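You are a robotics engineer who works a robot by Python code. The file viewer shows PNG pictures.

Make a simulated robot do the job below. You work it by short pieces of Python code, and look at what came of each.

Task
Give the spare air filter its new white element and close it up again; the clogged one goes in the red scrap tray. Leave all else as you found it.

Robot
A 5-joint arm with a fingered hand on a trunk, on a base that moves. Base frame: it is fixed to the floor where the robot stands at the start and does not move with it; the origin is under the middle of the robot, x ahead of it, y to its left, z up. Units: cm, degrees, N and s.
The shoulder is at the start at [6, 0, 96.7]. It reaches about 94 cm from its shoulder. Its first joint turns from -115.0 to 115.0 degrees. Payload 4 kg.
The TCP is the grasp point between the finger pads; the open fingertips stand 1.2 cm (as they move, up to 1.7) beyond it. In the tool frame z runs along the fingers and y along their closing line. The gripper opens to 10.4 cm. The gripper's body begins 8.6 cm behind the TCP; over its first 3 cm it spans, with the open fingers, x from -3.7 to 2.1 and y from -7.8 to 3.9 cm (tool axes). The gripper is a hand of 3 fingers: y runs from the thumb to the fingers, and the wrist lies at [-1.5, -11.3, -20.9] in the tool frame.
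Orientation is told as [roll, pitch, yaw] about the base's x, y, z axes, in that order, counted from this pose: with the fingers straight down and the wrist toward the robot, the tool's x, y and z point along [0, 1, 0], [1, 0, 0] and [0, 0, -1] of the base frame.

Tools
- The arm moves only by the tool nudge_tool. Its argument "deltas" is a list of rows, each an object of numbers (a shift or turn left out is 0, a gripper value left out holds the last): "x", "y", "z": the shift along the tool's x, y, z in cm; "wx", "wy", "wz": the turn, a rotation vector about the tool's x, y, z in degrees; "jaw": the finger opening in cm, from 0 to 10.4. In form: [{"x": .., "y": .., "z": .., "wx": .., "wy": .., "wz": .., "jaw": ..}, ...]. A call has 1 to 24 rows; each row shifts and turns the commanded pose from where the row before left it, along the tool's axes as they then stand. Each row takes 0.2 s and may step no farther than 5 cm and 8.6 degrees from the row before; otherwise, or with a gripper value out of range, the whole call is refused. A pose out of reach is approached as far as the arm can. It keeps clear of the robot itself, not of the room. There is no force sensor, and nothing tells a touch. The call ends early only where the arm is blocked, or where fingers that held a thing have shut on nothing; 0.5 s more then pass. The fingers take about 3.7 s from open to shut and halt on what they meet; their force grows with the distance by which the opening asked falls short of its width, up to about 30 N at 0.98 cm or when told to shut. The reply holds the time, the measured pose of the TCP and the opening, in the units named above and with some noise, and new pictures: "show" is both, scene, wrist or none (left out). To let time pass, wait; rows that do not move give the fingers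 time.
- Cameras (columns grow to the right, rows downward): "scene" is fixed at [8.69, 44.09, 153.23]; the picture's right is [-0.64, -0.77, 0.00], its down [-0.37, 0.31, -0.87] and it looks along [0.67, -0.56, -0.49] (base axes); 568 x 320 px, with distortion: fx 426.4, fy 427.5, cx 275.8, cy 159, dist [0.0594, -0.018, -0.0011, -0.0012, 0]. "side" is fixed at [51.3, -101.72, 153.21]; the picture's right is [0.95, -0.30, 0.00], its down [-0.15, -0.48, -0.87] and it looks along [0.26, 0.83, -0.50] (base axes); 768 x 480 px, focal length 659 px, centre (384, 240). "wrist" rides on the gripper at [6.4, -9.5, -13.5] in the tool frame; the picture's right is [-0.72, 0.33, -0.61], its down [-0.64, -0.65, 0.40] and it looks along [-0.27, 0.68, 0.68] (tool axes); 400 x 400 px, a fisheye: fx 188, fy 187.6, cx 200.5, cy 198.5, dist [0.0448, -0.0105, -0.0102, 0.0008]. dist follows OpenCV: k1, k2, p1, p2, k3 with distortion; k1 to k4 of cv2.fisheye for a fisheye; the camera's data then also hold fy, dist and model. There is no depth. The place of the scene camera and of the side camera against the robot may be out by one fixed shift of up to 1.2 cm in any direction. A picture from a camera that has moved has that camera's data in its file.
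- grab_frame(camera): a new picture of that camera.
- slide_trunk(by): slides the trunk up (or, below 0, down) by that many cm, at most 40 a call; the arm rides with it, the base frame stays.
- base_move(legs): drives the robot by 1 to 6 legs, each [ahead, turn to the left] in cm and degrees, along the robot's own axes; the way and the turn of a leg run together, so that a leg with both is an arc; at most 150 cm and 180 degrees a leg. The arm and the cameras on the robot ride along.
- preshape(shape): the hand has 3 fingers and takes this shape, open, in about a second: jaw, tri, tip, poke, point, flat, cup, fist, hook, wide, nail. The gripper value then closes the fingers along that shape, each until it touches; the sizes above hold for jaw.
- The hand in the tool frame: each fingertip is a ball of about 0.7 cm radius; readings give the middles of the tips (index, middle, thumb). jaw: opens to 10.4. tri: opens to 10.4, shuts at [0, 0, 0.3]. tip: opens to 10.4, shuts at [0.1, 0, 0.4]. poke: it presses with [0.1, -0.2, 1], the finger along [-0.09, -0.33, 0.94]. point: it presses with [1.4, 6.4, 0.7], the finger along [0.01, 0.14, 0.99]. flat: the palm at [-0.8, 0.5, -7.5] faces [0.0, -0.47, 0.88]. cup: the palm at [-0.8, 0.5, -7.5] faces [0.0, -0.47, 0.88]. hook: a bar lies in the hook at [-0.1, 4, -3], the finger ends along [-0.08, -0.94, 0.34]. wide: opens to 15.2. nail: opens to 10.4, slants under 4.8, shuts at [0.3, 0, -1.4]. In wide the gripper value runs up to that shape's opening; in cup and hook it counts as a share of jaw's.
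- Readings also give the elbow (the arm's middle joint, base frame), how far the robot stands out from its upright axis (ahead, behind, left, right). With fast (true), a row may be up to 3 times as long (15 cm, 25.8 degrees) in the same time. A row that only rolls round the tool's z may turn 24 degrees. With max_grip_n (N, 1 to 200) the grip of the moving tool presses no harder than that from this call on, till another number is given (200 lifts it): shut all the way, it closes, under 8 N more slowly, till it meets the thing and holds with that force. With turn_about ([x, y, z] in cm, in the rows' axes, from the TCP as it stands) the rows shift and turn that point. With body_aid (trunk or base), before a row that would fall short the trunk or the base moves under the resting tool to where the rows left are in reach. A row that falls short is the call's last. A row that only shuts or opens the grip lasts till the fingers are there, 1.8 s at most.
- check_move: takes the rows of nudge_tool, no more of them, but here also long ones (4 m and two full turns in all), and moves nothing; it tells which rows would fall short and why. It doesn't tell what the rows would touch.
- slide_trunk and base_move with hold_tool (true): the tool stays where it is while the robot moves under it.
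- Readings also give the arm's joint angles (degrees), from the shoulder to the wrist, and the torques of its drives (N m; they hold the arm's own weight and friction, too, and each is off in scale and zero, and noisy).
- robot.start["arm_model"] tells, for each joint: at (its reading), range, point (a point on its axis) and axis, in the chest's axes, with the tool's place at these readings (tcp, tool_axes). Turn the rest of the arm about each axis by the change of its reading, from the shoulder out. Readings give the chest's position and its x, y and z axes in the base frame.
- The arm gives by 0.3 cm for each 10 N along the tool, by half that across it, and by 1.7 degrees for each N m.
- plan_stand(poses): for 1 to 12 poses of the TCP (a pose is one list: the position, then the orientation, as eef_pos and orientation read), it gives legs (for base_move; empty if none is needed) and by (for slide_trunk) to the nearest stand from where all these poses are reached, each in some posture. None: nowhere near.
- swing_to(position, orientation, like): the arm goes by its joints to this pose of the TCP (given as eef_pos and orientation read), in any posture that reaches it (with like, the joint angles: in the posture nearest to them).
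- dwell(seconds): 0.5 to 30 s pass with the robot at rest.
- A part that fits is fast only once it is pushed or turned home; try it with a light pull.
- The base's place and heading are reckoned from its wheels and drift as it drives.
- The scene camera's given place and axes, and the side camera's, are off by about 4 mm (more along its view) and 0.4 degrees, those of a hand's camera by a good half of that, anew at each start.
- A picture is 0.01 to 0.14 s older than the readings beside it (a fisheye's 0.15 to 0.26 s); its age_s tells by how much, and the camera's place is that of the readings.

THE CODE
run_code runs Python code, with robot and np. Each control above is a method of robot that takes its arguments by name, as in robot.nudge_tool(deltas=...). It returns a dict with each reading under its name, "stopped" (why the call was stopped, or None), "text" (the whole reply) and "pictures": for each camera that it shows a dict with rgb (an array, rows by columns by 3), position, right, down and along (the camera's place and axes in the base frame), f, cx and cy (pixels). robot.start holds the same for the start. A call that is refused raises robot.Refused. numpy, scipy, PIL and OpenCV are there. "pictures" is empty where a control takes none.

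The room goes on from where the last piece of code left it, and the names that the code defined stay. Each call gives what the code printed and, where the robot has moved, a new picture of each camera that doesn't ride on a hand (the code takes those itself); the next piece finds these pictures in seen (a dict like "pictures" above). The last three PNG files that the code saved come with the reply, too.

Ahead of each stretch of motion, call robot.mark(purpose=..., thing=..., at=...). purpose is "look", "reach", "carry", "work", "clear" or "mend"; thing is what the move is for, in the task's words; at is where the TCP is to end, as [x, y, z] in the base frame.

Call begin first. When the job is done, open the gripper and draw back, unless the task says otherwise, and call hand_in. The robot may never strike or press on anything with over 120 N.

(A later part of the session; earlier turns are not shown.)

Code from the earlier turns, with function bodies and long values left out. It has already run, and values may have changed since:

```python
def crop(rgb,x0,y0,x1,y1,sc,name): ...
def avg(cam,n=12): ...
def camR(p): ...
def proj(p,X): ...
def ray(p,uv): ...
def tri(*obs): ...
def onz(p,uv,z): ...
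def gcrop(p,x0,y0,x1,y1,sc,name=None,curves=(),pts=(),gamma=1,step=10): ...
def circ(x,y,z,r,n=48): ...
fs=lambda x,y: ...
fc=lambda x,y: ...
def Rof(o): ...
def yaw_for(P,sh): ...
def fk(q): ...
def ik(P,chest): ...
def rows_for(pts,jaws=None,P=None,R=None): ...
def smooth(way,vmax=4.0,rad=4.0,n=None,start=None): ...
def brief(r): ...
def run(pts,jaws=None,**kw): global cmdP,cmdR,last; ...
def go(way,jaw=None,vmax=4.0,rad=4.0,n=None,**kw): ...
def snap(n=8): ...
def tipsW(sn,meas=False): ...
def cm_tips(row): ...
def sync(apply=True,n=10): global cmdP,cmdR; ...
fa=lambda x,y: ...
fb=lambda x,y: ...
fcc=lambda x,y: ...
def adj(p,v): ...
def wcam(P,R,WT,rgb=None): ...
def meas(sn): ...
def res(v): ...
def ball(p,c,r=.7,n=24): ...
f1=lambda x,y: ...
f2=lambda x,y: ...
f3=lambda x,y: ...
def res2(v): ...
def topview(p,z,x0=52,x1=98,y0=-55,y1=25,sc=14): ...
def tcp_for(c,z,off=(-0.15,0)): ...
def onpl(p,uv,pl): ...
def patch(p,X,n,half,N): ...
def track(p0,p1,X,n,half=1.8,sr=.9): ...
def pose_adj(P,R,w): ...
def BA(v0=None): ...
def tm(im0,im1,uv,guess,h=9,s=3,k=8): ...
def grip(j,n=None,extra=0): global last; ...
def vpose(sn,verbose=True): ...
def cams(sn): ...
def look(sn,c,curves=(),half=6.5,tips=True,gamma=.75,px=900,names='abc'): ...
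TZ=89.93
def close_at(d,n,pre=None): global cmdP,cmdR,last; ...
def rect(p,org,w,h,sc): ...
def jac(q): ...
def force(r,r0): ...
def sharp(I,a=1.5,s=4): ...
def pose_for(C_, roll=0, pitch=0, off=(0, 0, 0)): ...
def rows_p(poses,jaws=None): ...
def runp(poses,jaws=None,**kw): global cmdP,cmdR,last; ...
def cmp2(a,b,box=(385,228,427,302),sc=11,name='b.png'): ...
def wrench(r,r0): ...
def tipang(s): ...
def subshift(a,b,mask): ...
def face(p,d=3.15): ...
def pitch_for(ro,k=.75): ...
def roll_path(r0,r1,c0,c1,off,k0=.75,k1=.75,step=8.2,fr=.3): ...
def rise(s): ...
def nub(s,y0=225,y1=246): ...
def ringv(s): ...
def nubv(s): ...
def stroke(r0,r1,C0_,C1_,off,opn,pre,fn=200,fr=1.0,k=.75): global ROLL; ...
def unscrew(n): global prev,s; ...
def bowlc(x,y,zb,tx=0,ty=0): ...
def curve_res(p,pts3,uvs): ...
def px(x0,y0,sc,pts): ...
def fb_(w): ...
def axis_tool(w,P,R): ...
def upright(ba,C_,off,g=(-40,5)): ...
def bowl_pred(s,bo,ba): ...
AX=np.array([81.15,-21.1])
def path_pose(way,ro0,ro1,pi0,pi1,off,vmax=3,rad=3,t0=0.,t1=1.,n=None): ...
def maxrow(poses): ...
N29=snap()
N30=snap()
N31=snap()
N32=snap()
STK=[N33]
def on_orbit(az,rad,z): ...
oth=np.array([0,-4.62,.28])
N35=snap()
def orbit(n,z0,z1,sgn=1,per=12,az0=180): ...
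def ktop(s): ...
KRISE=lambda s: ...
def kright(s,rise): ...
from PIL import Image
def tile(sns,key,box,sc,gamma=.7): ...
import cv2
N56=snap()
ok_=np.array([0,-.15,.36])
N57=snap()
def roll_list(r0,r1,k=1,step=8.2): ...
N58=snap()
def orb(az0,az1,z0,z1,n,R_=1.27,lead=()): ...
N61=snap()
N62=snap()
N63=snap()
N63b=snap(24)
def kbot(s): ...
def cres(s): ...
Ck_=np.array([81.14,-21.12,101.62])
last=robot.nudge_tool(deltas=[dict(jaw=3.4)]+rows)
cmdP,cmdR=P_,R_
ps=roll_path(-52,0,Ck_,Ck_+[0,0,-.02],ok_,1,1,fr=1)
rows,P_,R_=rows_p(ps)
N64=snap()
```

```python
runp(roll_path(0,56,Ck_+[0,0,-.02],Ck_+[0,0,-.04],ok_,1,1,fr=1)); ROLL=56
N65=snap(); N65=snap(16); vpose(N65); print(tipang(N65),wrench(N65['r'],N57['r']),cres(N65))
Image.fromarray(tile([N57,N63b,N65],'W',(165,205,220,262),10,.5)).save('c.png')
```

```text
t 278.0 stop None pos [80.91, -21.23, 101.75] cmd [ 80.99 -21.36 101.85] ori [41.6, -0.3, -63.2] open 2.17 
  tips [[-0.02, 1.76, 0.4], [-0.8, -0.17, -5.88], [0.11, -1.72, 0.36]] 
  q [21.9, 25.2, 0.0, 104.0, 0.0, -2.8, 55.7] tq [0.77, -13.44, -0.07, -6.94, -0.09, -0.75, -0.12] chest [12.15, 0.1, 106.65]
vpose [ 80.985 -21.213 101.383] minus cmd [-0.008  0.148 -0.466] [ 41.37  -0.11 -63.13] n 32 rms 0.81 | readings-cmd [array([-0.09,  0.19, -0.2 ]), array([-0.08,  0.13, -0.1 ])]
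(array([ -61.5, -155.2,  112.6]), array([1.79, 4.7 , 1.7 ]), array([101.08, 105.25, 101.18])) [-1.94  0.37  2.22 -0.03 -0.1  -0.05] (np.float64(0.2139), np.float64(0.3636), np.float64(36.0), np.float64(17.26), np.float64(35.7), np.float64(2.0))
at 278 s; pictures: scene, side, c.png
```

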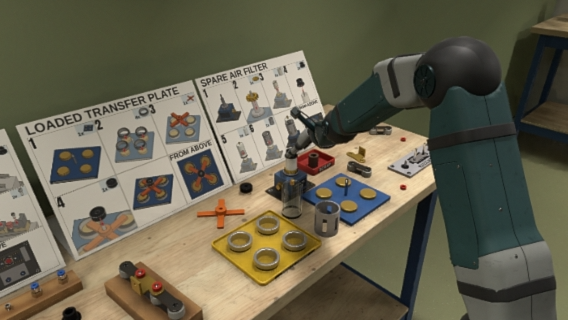

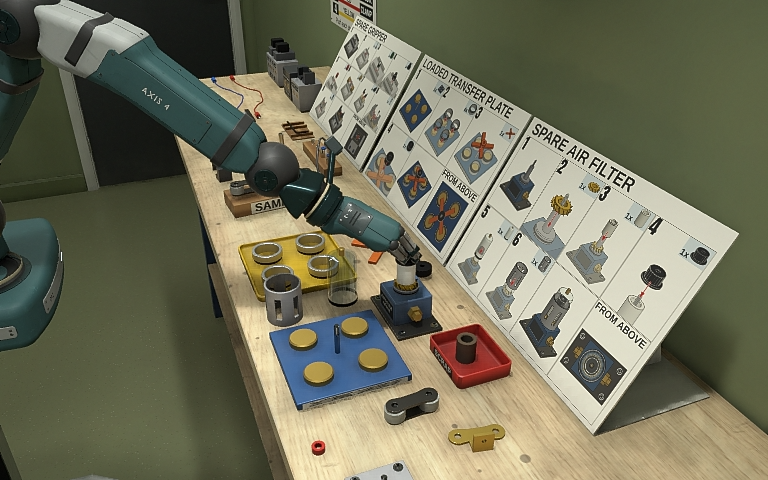

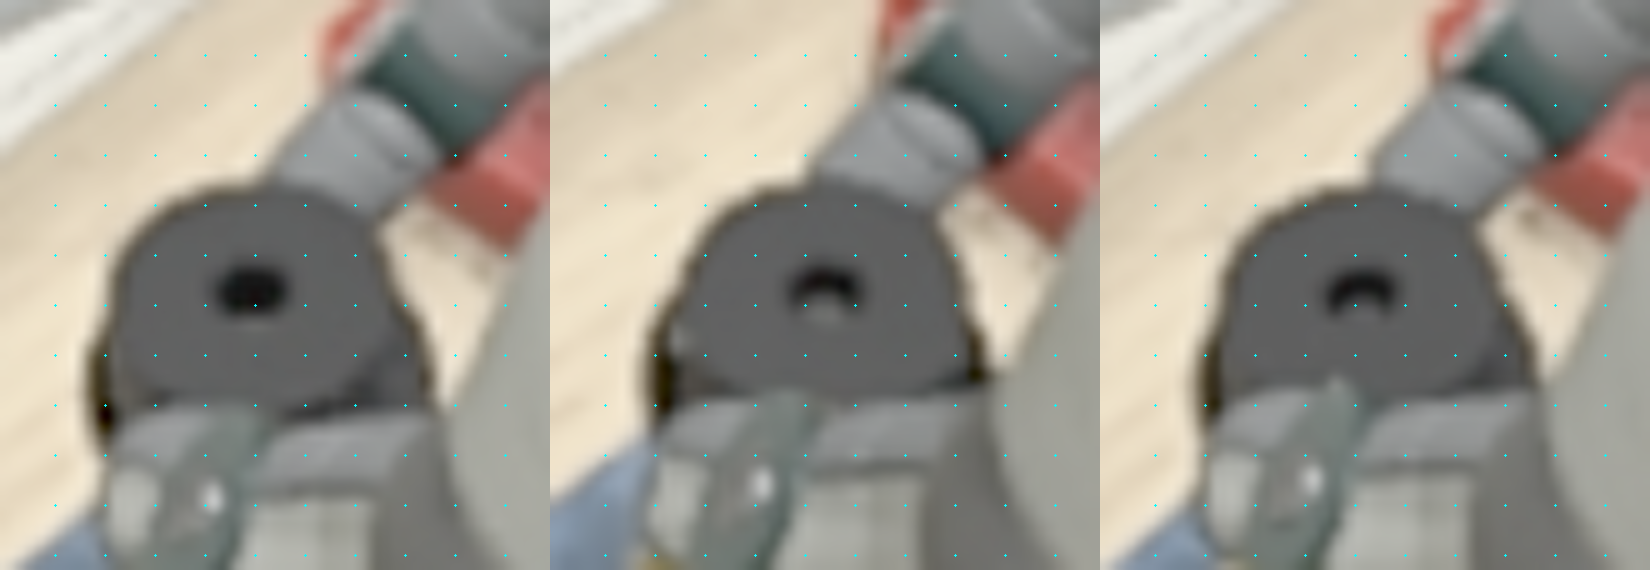

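```python
for k_,v_ in list(globals().items()):
    if isinstance(v_,list) and v_ and isinstance(v_[0],dict) and 'S' in v_[0] and 185<v_[-1]['r']['time_s']<205: print(k_,[(round(KRISE(s),3),s['r']['time_s'],s['r']['fingertips'][2]) for s in v_])
def to_thumb(r0,z):
    global last,cmdP,cmdR,ROLL
    Pt,Rt=pose_for(on_orbit(175,2.6,z),0,0,oth); c0=cmdP+cmdR@ok_; c1=Pt+Rt@ok_
    rl=roll_list(r0,0); n=len(rl); w=np.clip((np.arange(1,n+1)-3)/(n-3),0,1); w=w*w*(3-2*w); wz=np.clip(np.arange(1,n+1)/5,0,1)
    ps2=[pose_for(c0+np.r_[wi*(c1-c0)[:2],z*(c1-c0)[2]],ro,pitch_for(ro,1),ok_) for ro,wi,z in zip(rl,w,wz)]
    rows,P_,R_=rows_p(ps2,[7.3]*n)
    last=robot.nudge_tool(deltas=[dict(jaw=3.5)]+rows); cmdP,cmdR=P_,R_; brief(last); ROLL=0
sync(True,6)
robot.mark(purpose="work",thing="element's retaining knob",at=[84.24,-22.69,101.7])
to_thumb(56,101.42)
runp(orb(157.5,-180,101.42,101.40,15,lead=[(172,2.0),(166,1.5),(157.5,1.27)]))
N66=snap(); N66=snap(); vpose(N66); print('rise',KRISE(N66),kright(N66,KRISE(N66)),tipang(N66),wrench(N66['r'],N58['r']))
Image.fromarray(tile([N29,N61,N66],'S',(385,226,425,272),13)).save('a.png')
```

```text
STK [(0.058, 176.8, [0.13, -1.84, 0.2]), (0.158, 193.4, [-0.29, -4.81, 0.17]), (0.26, 197.3, [0.24, -4.84, 0.24]), (0.396, 201.5, [-0.46, -4.44, 0.14])]
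sync [ 80.94  -21.328 101.669] was [ 80.993 -21.361 101.849] [ 41.675  -0.051 -63.424] was yaw -63.479 rms 0.072 36
t 281.0 stop None pos [82.89, -22.49, 101.75] cmd [ 82.91 -22.48 101.7 ] ori [-0.1, 0.2, -20.3] open 7.46 
  tips [[-0.02, 4.28, 0.38], [-0.75, -0.41, -4.77], [0.0, -4.5, 0.31]] 
  q [20.6, 35.7, 0.0, 75.6, 0.0, 31.9, -0.2] tq [0.13, -16.64, -0.05, -8.07, -0.08, -0.65, -0.01] chest [12.16, 0.08, 106.65]
t 285.1 stop None pos [83.96, -22.51, 101.72] cmd [ 84.24 -22.69 101.68] ori [-0.1, 0.3, -19.9] open 7.45 
  tips [[-0.02, 4.28, 0.38], [-0.75, -0.41, -4.77], [-0.11, -4.9, 0.19]] 
  q [20.1, 38.0, 0.0, 71.8, 0.0, 33.6, -0.3] tq [-3.07, -17.47, -0.03, -10.32, -0.12, -2.55, 0.43] chest [12.05, 0.03, 106.61]
vpose [ 84.042 -22.731 101.439] minus cmd [-0.195 -0.039 -0.241] [ -0.05   0.16 -20.1 ] n 31 rms 0.57 | readings-cmd [array([-0.29, -0.01, -0.05]), array([-0.28,  0.18,  0.04])]
rise -0.008849557522125906 415.07 (array([ -24.2,  -44. , -177.8]), array([7.57, 3.17, 1.75]), array([101.04, 106.21, 101.28])) [ 9.55  2.64  0.07 -0.   -0.04 -0.17]
at 285 s; pictures: scene, side, a.png
```

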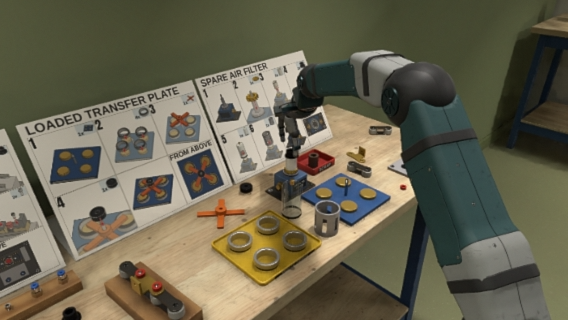

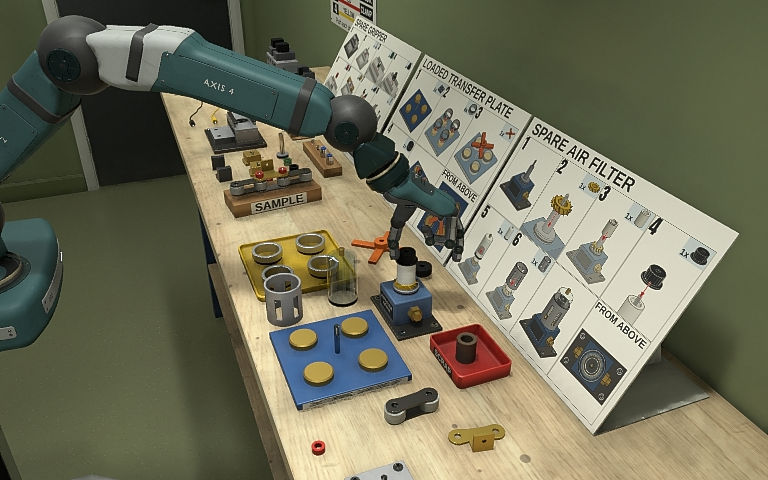

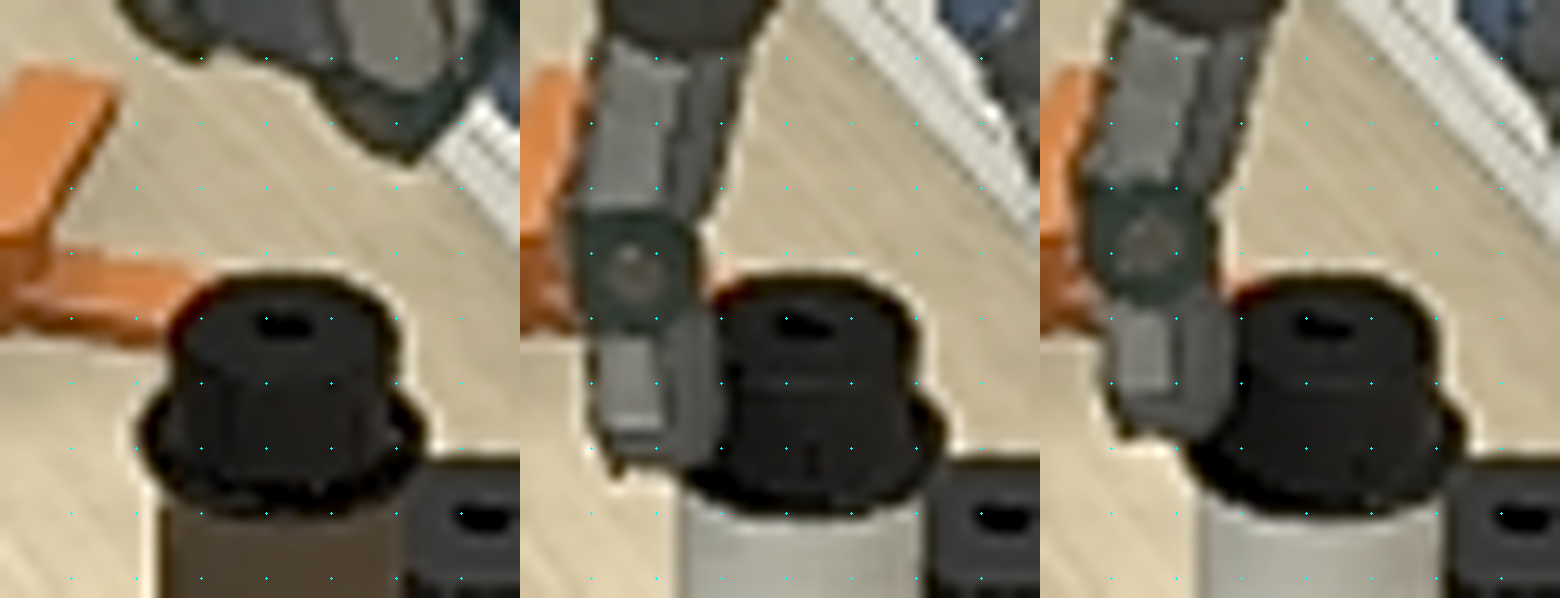

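```python
def dark(sns,key,box,sc,hi=30):
    x0,y0,x1,y1=box
    return np.hstack([cv2.resize((s[key]['rgb'][y0:y1,x0:x1].astype(np.float32).mean(2)/hi*255).clip(0,255),None,fx=sc,fy=sc,interpolation=cv2.INTER_NEAREST).astype(np.uint8) for s in sns])
A=dark([N29,N61,N62],'S',(393,244,420,268),18); B=dark([N64,N66,N35],'S',(393,244,420,268),18)
Image.fromarray(np.vstack([A,B])).save('a.png')
out=[]
for s in (N35,N61,N66):
    if 'vP' not in s: vpose(s)
    u,v=proj(cams(s)[2],[AX[0],AX[1],101.2])[0].round().astype(int); out.append(dark([s],'W',(u-24,v-24,u+24,v+24),10,45))
Image.fromarray(np.hstack(out)).save('c.png')
```

```text
at 285 s; pictures: a.png, c.png
```

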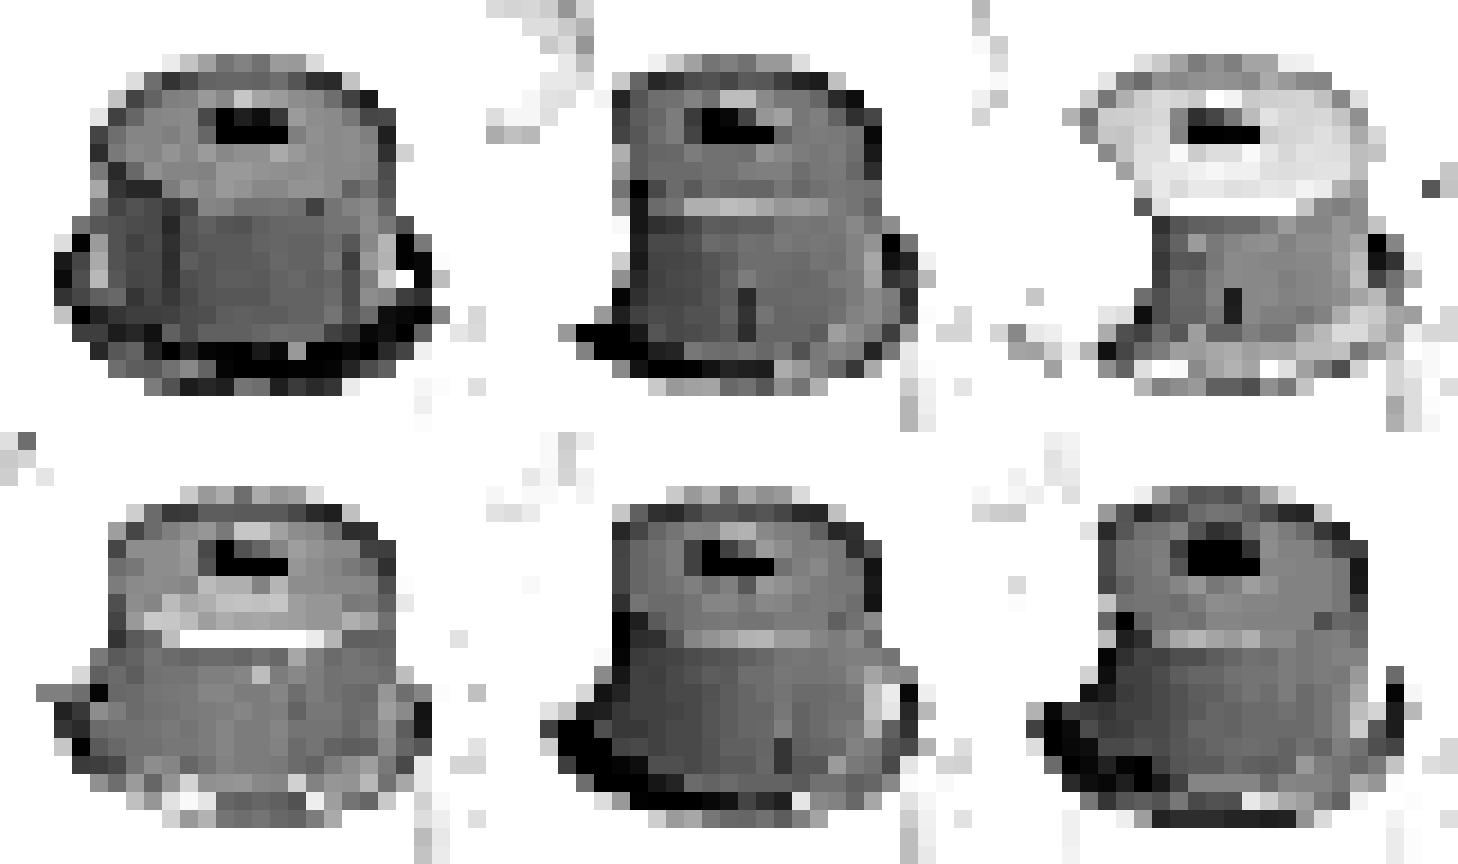

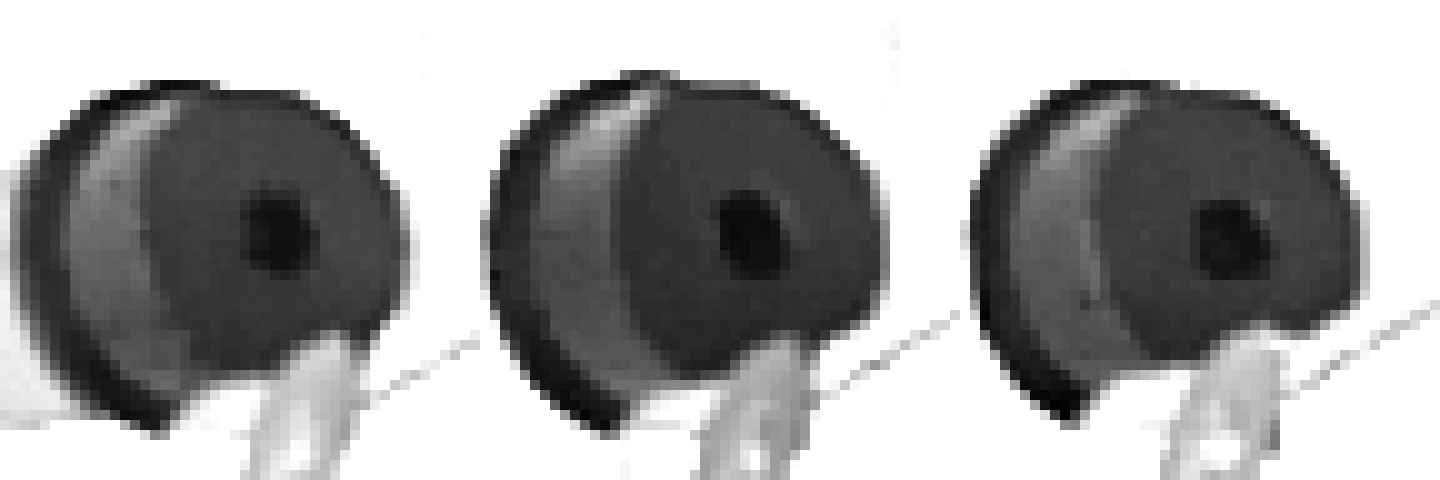

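```python
robot.mark(purpose="work",thing="element's retaining knob",at=[81.3,-21.17,102.2])
pts=smooth([[81.3,-21.17,101.7]],n=7); run(pts,[7.3]+[3.2]*6)
grip(0,8); r_a=last
P=cmdP.copy(); run([P+[0,0,.15],P+[0,0,.3],P+[0,0,.42]])
N67=snap(); N67=snap(); vpose(N67); print('rise',KRISE(N67),tipang(N67),wrench(N67['r'],r_a))
Image.fromarray(dark([N64,N66,N67],'S',(393,244,420,268),18)).save('a.png')
Image.fromarray(tile([N66,N67],'S',(385,226,425,272),13)).save('b.png')
```

```text
t 287.0 stop None pos [81.28, -21.21, 101.63] cmd [ 81.3  -21.17 101.7 ] ori [0.1, 0.1, -20.0] open 3.27 
  tips [[0.07, 1.94, 0.29], [-0.95, -0.37, -4.74], [-0.02, -2.47, 0.31]] 
  q [19.9, 32.3, 0.0, 81.3, 0.0, 29.5, 0.2] tq [0.75, -15.18, -0.01, -8.53, -0.15, -0.55, -0.06] chest [12.16, -0.03, 106.57]
t 288.3 stop None pos [81.27, -21.21, 101.61] cmd [ 81.3  -21.17 101.7 ] ori [0.1, 0.2, -20.0] open 2.51 
  tips [[0.16, 1.72, 0.43], [-0.92, -0.4, -5.34], [0.02, -1.85, 0.38]] 
  q [19.9, 32.3, 0.0, 81.3, 0.0, 29.6, 0.2] tq [0.51, -16.15, -0.24, -8.24, -0.07, -0.89, -0.05] chest [12.15, -0.03, 106.57]
t 289.2 stop None pos [81.4, -21.13, 101.78] cmd [ 81.3  -21.17 102.12] ori [0.1, 0.2, -20.0] open 2.35 
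  tips [[0.16, 1.72, 0.43], [-0.8, -0.37, -5.96], [-0.05, -1.97, 0.36]] 
  q [19.8, 32.2, 0.0, 81.0, 0.0, 30.0, 0.2] tq [-0.04, -19.2, 0.07, -11.23, -0.15, -1.52, 0.04] chest [12.19, -0.05, 106.57]
vpose [ 81.283 -21.193 101.438] minus cmd [-0.017 -0.023 -0.682] [  0.1    0.16 -19.99] n 39 rms 0.54 | readings-cmd [array([ 0.1 , -0.02, -0.23]), array([ 0.1 ,  0.04, -0.34])]
rise -0.0053097345132745374 (array([ -16.4, -122.8,  162.9]), array([1.88, 0.87, 1.82]), array([101.  , 107.4 , 101.08])) [ 1.09  0.52  5.07  0.02  0.06 -0.01]
at 289 s; pictures: scene, side, a.png, b.png
```

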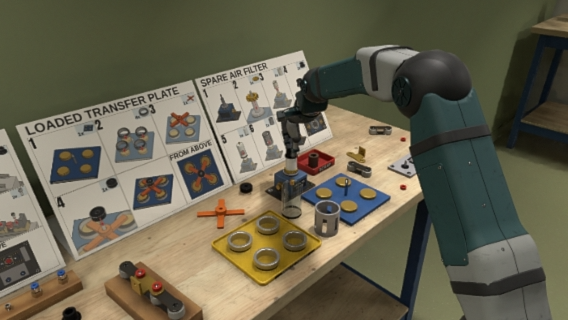

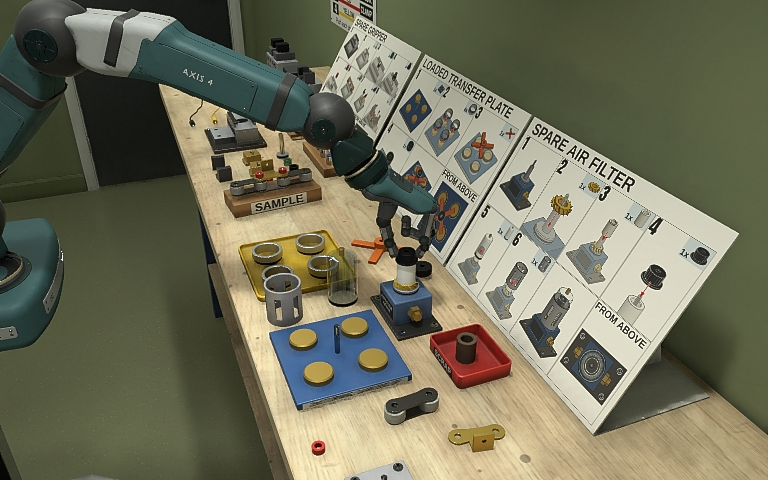

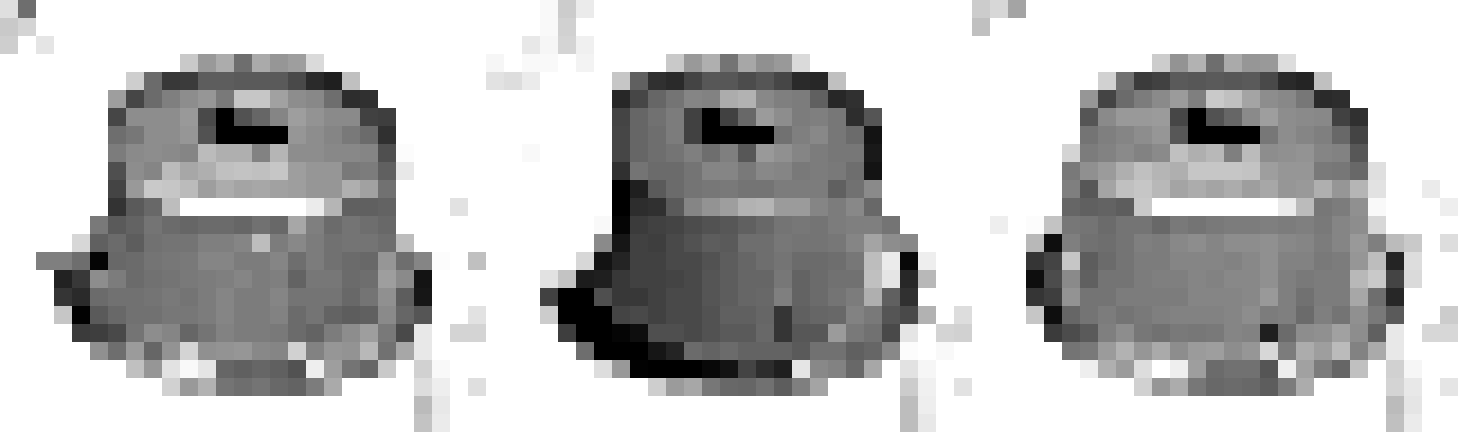

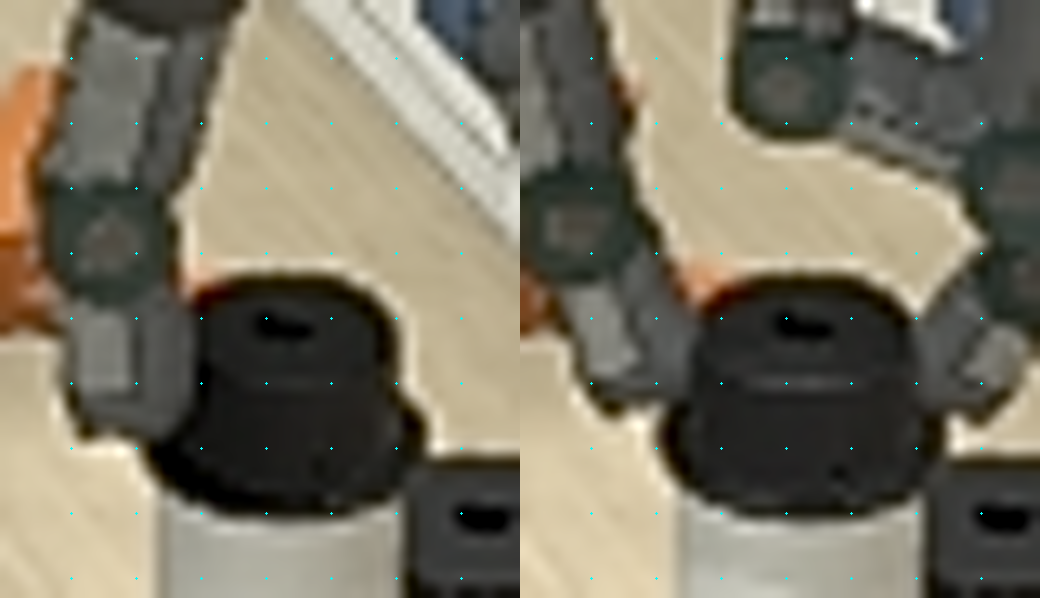

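```python
for s in STK:
    if s['r']['shape']=='jaw': print(s['r']['time_s'],nubv(s),s['r']['fingertips'],s['r']['joint angles'][-1],s['r']['joint torques'][-1])
for nm in ['N24','N25','N26','N27','N28','N29']:
    s=globals().get(nm)
    if s: print(nm,s['r']['time_s'],s['P'].round(2),s.get('vP',np.zeros(3)).round(2),s['r']['orientation'],s['r']['opening'],s['r']['fingertips'])
look(N67,[72.8,-14,95],curves=bowlc(72.8,-14.0,TZ,0,0),half=7,tips=False)
```

```text
N24 54.6 [ 81.01 -20.79 101.76] [ 81.14 -20.83 101.6 ] [-37.9, 2.6, 24.2] 3.6 [[0.7, 2.81, 0.38], [-1.1, 2.74, 0.41], [0.36, -2.87, 0.29]]
N25 154.5 [ 81.05 -20.89 102.34] [ 81.04 -20.59 102.06] [-40.6, 3.4, 26.3] 3.73 [[0.53, 3.06, 0.4], [-1.18, 2.82, 0.32], [0.08, -2.69, 0.36]]
N26 155.9 [ 81.06 -20.88 103.55] [ 81.05 -20.79 103.25] [-34.0, 2.4, 21.1] 3.68 [[0.62, 2.95, 0.32], [-1.21, 2.73, 0.31], [-0.24, -2.72, 0.26]]
N27 160.3 [ 72.67 -14.36  98.85] [ 72.72 -14.36  98.87] [-25.8, -0.7, 16.0] 3.64 [[0.69, 2.96, 0.41], [-1.06, 2.63, 0.43], [0.07, -2.66, 0.27]]
N28 163.0 [ 72.69 -14.38  96.2 ] [ 72.73 -14.28  95.97] [-25.7, -0.5, 16.0] 6.78 [[0.62, 4.08, 0.39], [-1.08, 4.05, 0.44], [0.09, -4.09, 0.26]]
N29 167.7 [ 80.99 -21.24 105.62] [ 80.89 -21.22 105.3 ] [25.6, 1.8, -52.5] 9.41 [[-0.05, 5.41, 0.39], [-0.88, -0.42, -4.16], [0.06, -5.9, 0.11]]
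crop a 299 229 10
crop b 263 167 16
crop c 18 245 6
at 289 s; pictures: a.png, b.png, c.png
```

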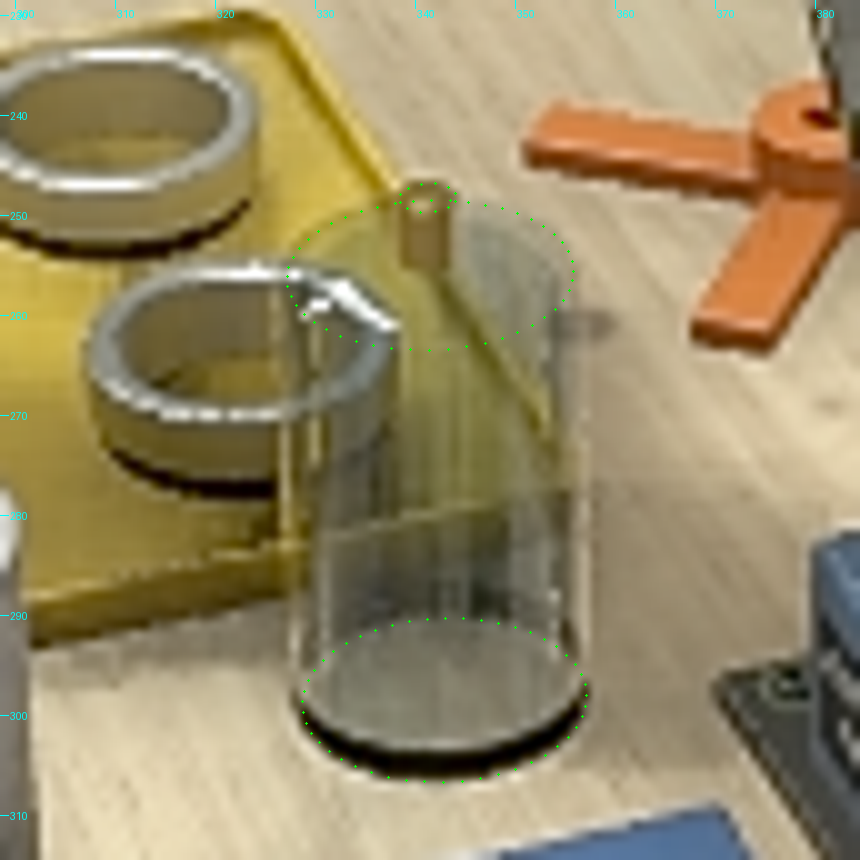

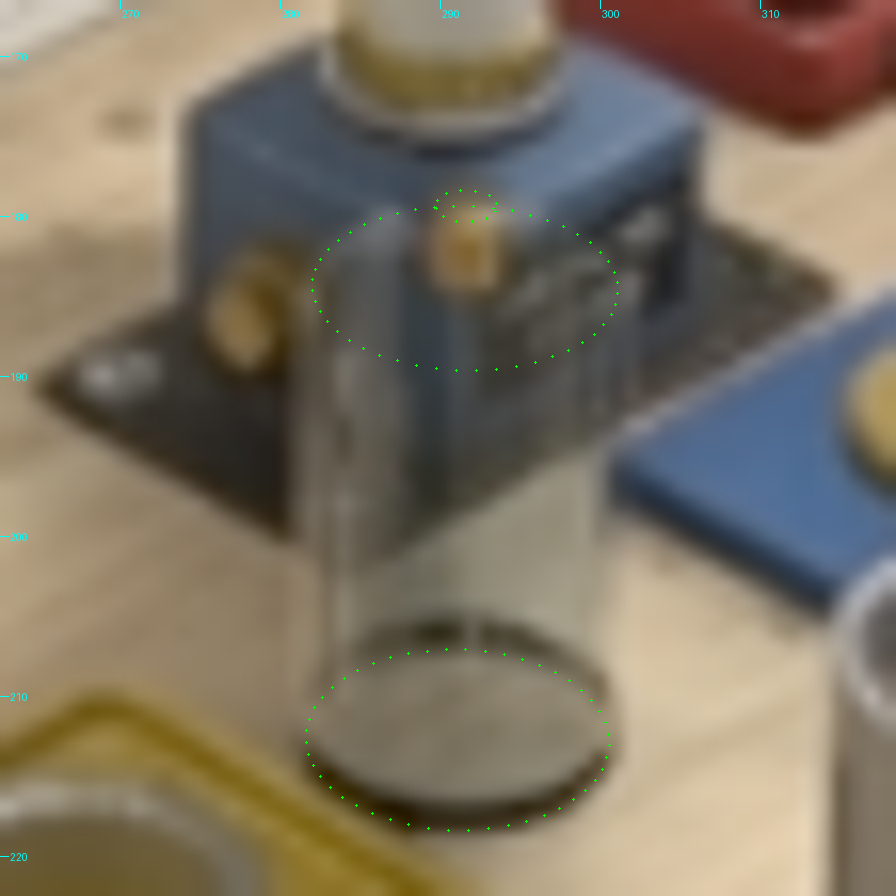

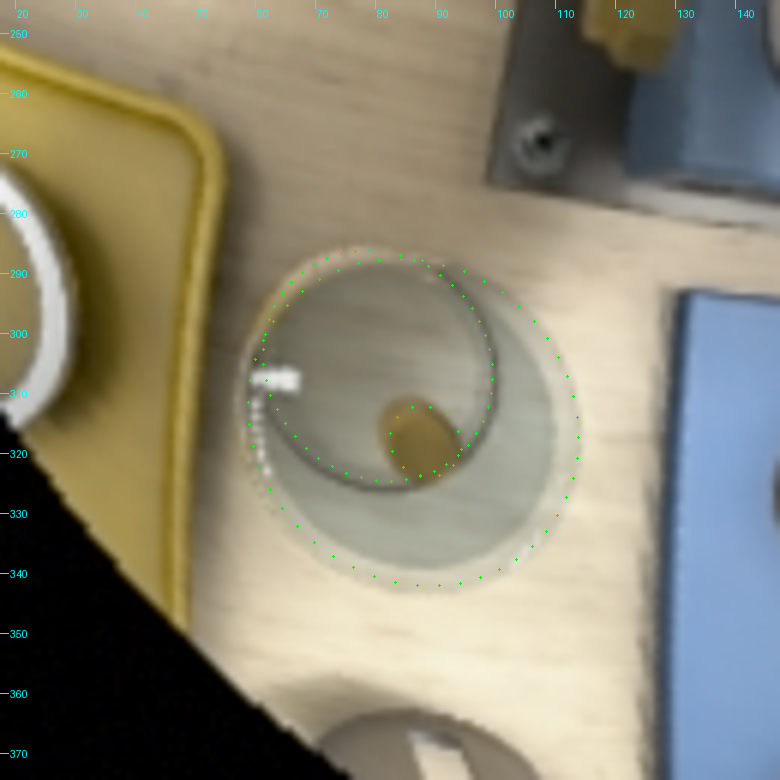

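```python
Pb=tcp_for((72.77,-14.02),96.6)
robot.mark(purpose="clear",thing="element's retaining knob",at=[81.3,-21.17,104.5])
rows,P_,R_=rows_for([cmdP+[0,0,-.15]],[4.0]); 
grip(4.0)
robot.mark(purpose="reach",thing="air filter's clear bowl",at=[float(x) for x in Pb])
go([[cmdP[0],cmdP[1],105.2],[Pb[0],Pb[1],104.0]],jaw=9.5,vmax=2.2,rad=2.2)
last=robot.preshape(shape='jaw'); brief(last)
sync(True,6)
N68=snap(); N68=snap(); vpose(N68)
e=N68['vP']-cmdP; print(e)
pts=smooth([Pb-np.r_[e[:2]*.7,0]-[.02,0,0]],n=8); run(pts,[6.0]*8)
N69=snap(); N69=snap(); vpose(N69)
look(N69,[72.75,-14,95],curves=bowlc(72.75,-14.02,TZ,0,0),half=7)
```

```text
t 290.4 stop None pos [81.42, -21.1, 102.08] cmd [ 81.3  -21.17 102.12] ori [0.1, 0.2, -19.9] open 3.96 
  tips [[0.11, 2.61, 0.43], [-0.74, -0.45, -4.97], [0.0, -2.84, 0.25]] 
  q [19.8, 32.1, 0.0, 80.8, 0.0, 30.2, 0.2] tq [0.54, -15.36, 0.04, -8.17, -0.09, -0.66, -0.03] chest [12.15, -0.03, 106.57]
t 292.6 stop None pos [72.72, -13.81, 103.97] cmd [ 72.81 -13.88 104.  ] ori [0.0, -0.1, -15.8] open 9.55 
  tips [[0.03, 5.05, 0.47], [-0.88, -0.48, -4.75], [-0.01, -5.43, 0.33]] 
  q [15.8, 14.2, 0.0, 104.4, 0.0, 24.3, 0.0] tq [0.21, -11.27, -0.12, -8.02, -0.08, -0.58, -0.04] chest [12.15, -0.02, 106.57]
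t 293.5 stop None pos [72.73, -13.8, 103.97] cmd [ 72.81 -13.88 104.  ] ori [0.0, 0.0, -15.8] open 9.92 
  tips [[0.61, 5.81, 0.35], [-1.24, 5.13, 0.49], [0.02, -5.98, 0.21]] 
  q [15.8, 14.2, 0.0, 104.3, 0.0, 24.5, 0.1] tq [0.86, -10.81, -0.27, -7.95, -0.12, -0.77, -0.04] chest [12.15, -0.02, 106.57]
sync [ 72.822 -13.862 103.977] was [ 72.811 -13.876 104.   ] [  0.025  -0.039 -15.723] was yaw -15.733 rms 0.073 36
vpose [ 72.685 -13.854 103.773] minus cmd [-0.136  0.007 -0.204] [  0.04  -0.04 -15.84] n 42 rms 0.48 | readings-cmd [array([-0.16,  0.08,  0.01]), array([-0.09,  0.06, -0.01])]
[-0.13625931  0.00739829 -0.20413641]
t 295.4 stop None pos [72.81, -13.8, 96.63] cmd [ 72.89 -13.88  96.6 ] ori [0.0, 0.0, -15.8] open 5.95 
  tips [[0.6, 3.7, 0.39], [-1.07, 3.61, 0.36], [-0.01, -3.84, 0.26]] 
  q [15.8, 20.3, 0.0, 109.2, 0.0, 13.5, 0.1] tq [0.62, -11.95, -0.17, -7.37, -0.08, -0.77, -0.05] chest [12.15, -0.02, 106.57]
vpose [ 72.78  -13.901  96.584] minus cmd [-0.106 -0.02  -0.016] [  0.04   0.02 -15.83] n 38 rms 0.49 | readings-cmd [array([-0.08,  0.16, -0.15]), array([-0.08,  0.08,  0.03])]
crop a 298 229 10
crop b 263 167 16
crop c 114 170 6
at 295 s; pictures: scene, side, a.png, b.png, c.png
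```

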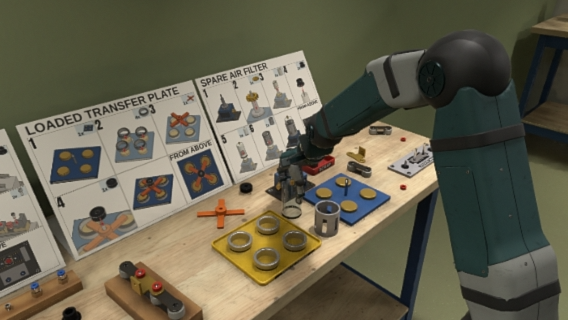

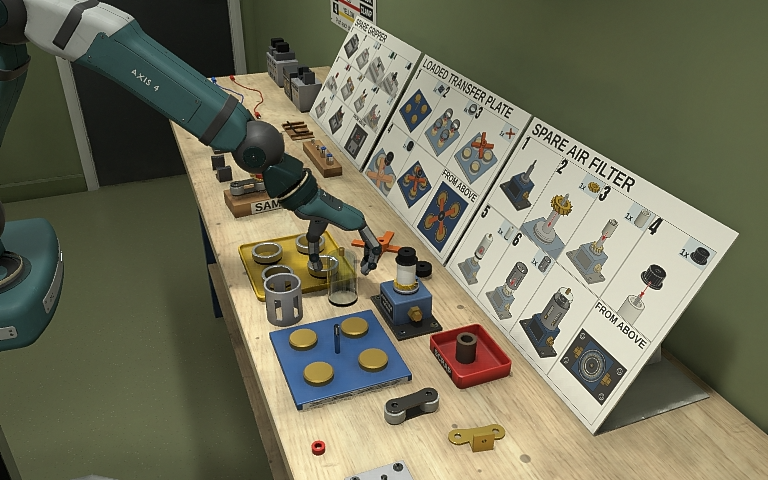

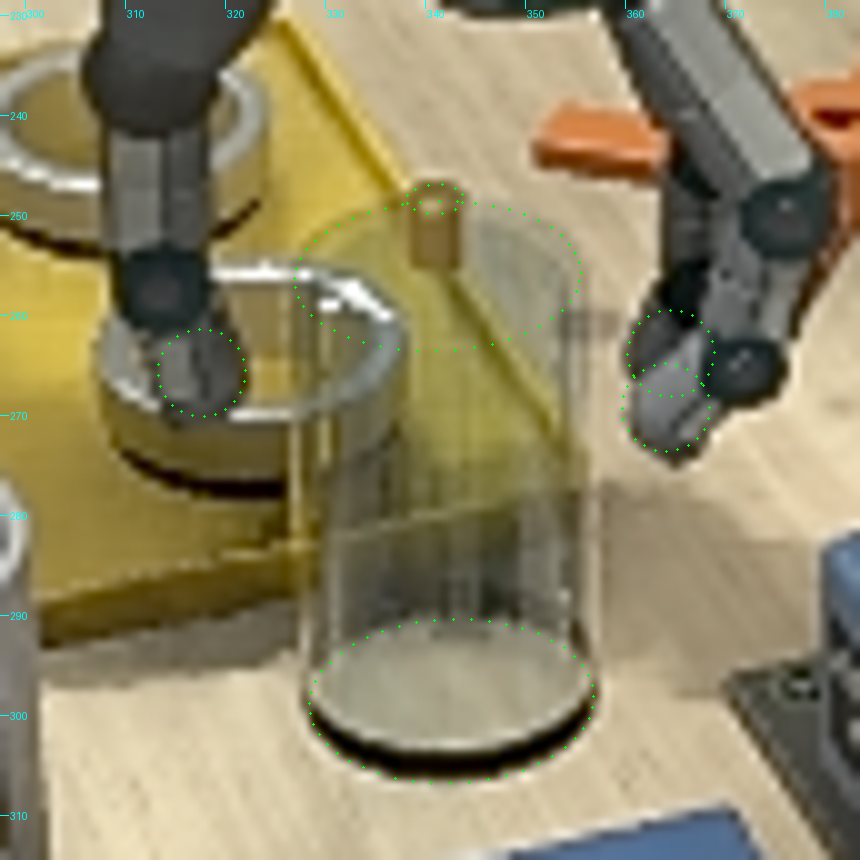

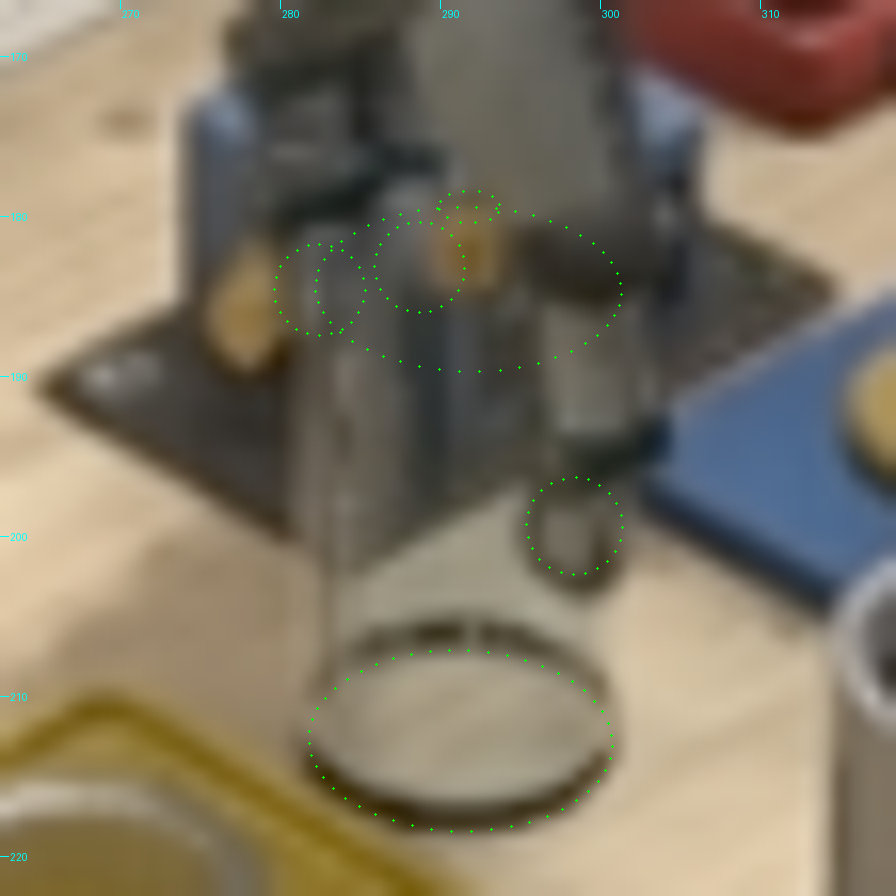

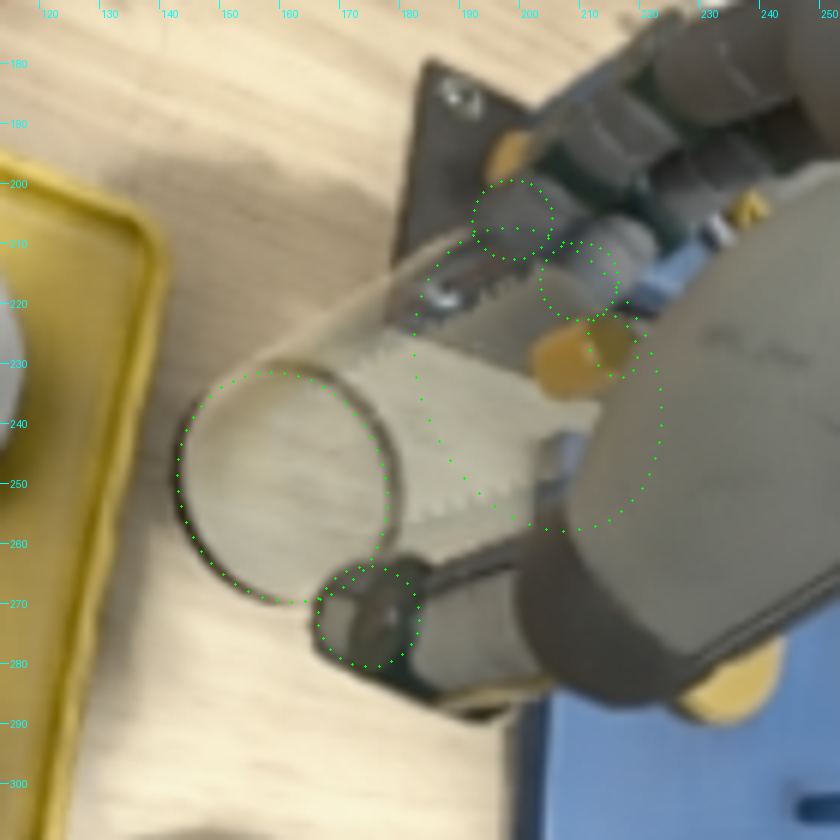

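```python
close_at([.06,0,0],8,pre=5.2)
N70=snap(); N70=snap(); vpose(N70)
look(N70,[72.75,-14,95],curves=bowlc(72.75,-14.02,TZ,0,0),half=7)
```

```text
t 297.3 stop None pos [72.84, -13.88, 96.6] cmd [ 72.95 -13.88  96.6 ] ori [0.1, 0.0, -15.8] open 4.32 
  tips [[0.62, 2.78, 0.32], [-1.05, 2.89, 0.42], [0.06, -3.01, 0.35]] 
  q [15.8, 20.4, 0.0, 109.1, 0.0, 13.5, 0.1] tq [0.51, -11.94, -0.04, -7.63, -0.11, -0.8, -0.07] chest [12.15, -0.03, 106.57]
vpose [ 72.857 -13.88   96.306] minus cmd [-0.089  0.001 -0.294] [  0.06  -0.04 -15.81] n 38 rms 0.48 | readings-cmd [array([-0.07, -0.03, -0.13]), array([-0.11,  0.  ,  0.  ])]
crop a 298 229 10
crop b 263 167 16
crop c 114 169 6
at 297 s; pictures: scene, side, a.png, b.png, c.png
```

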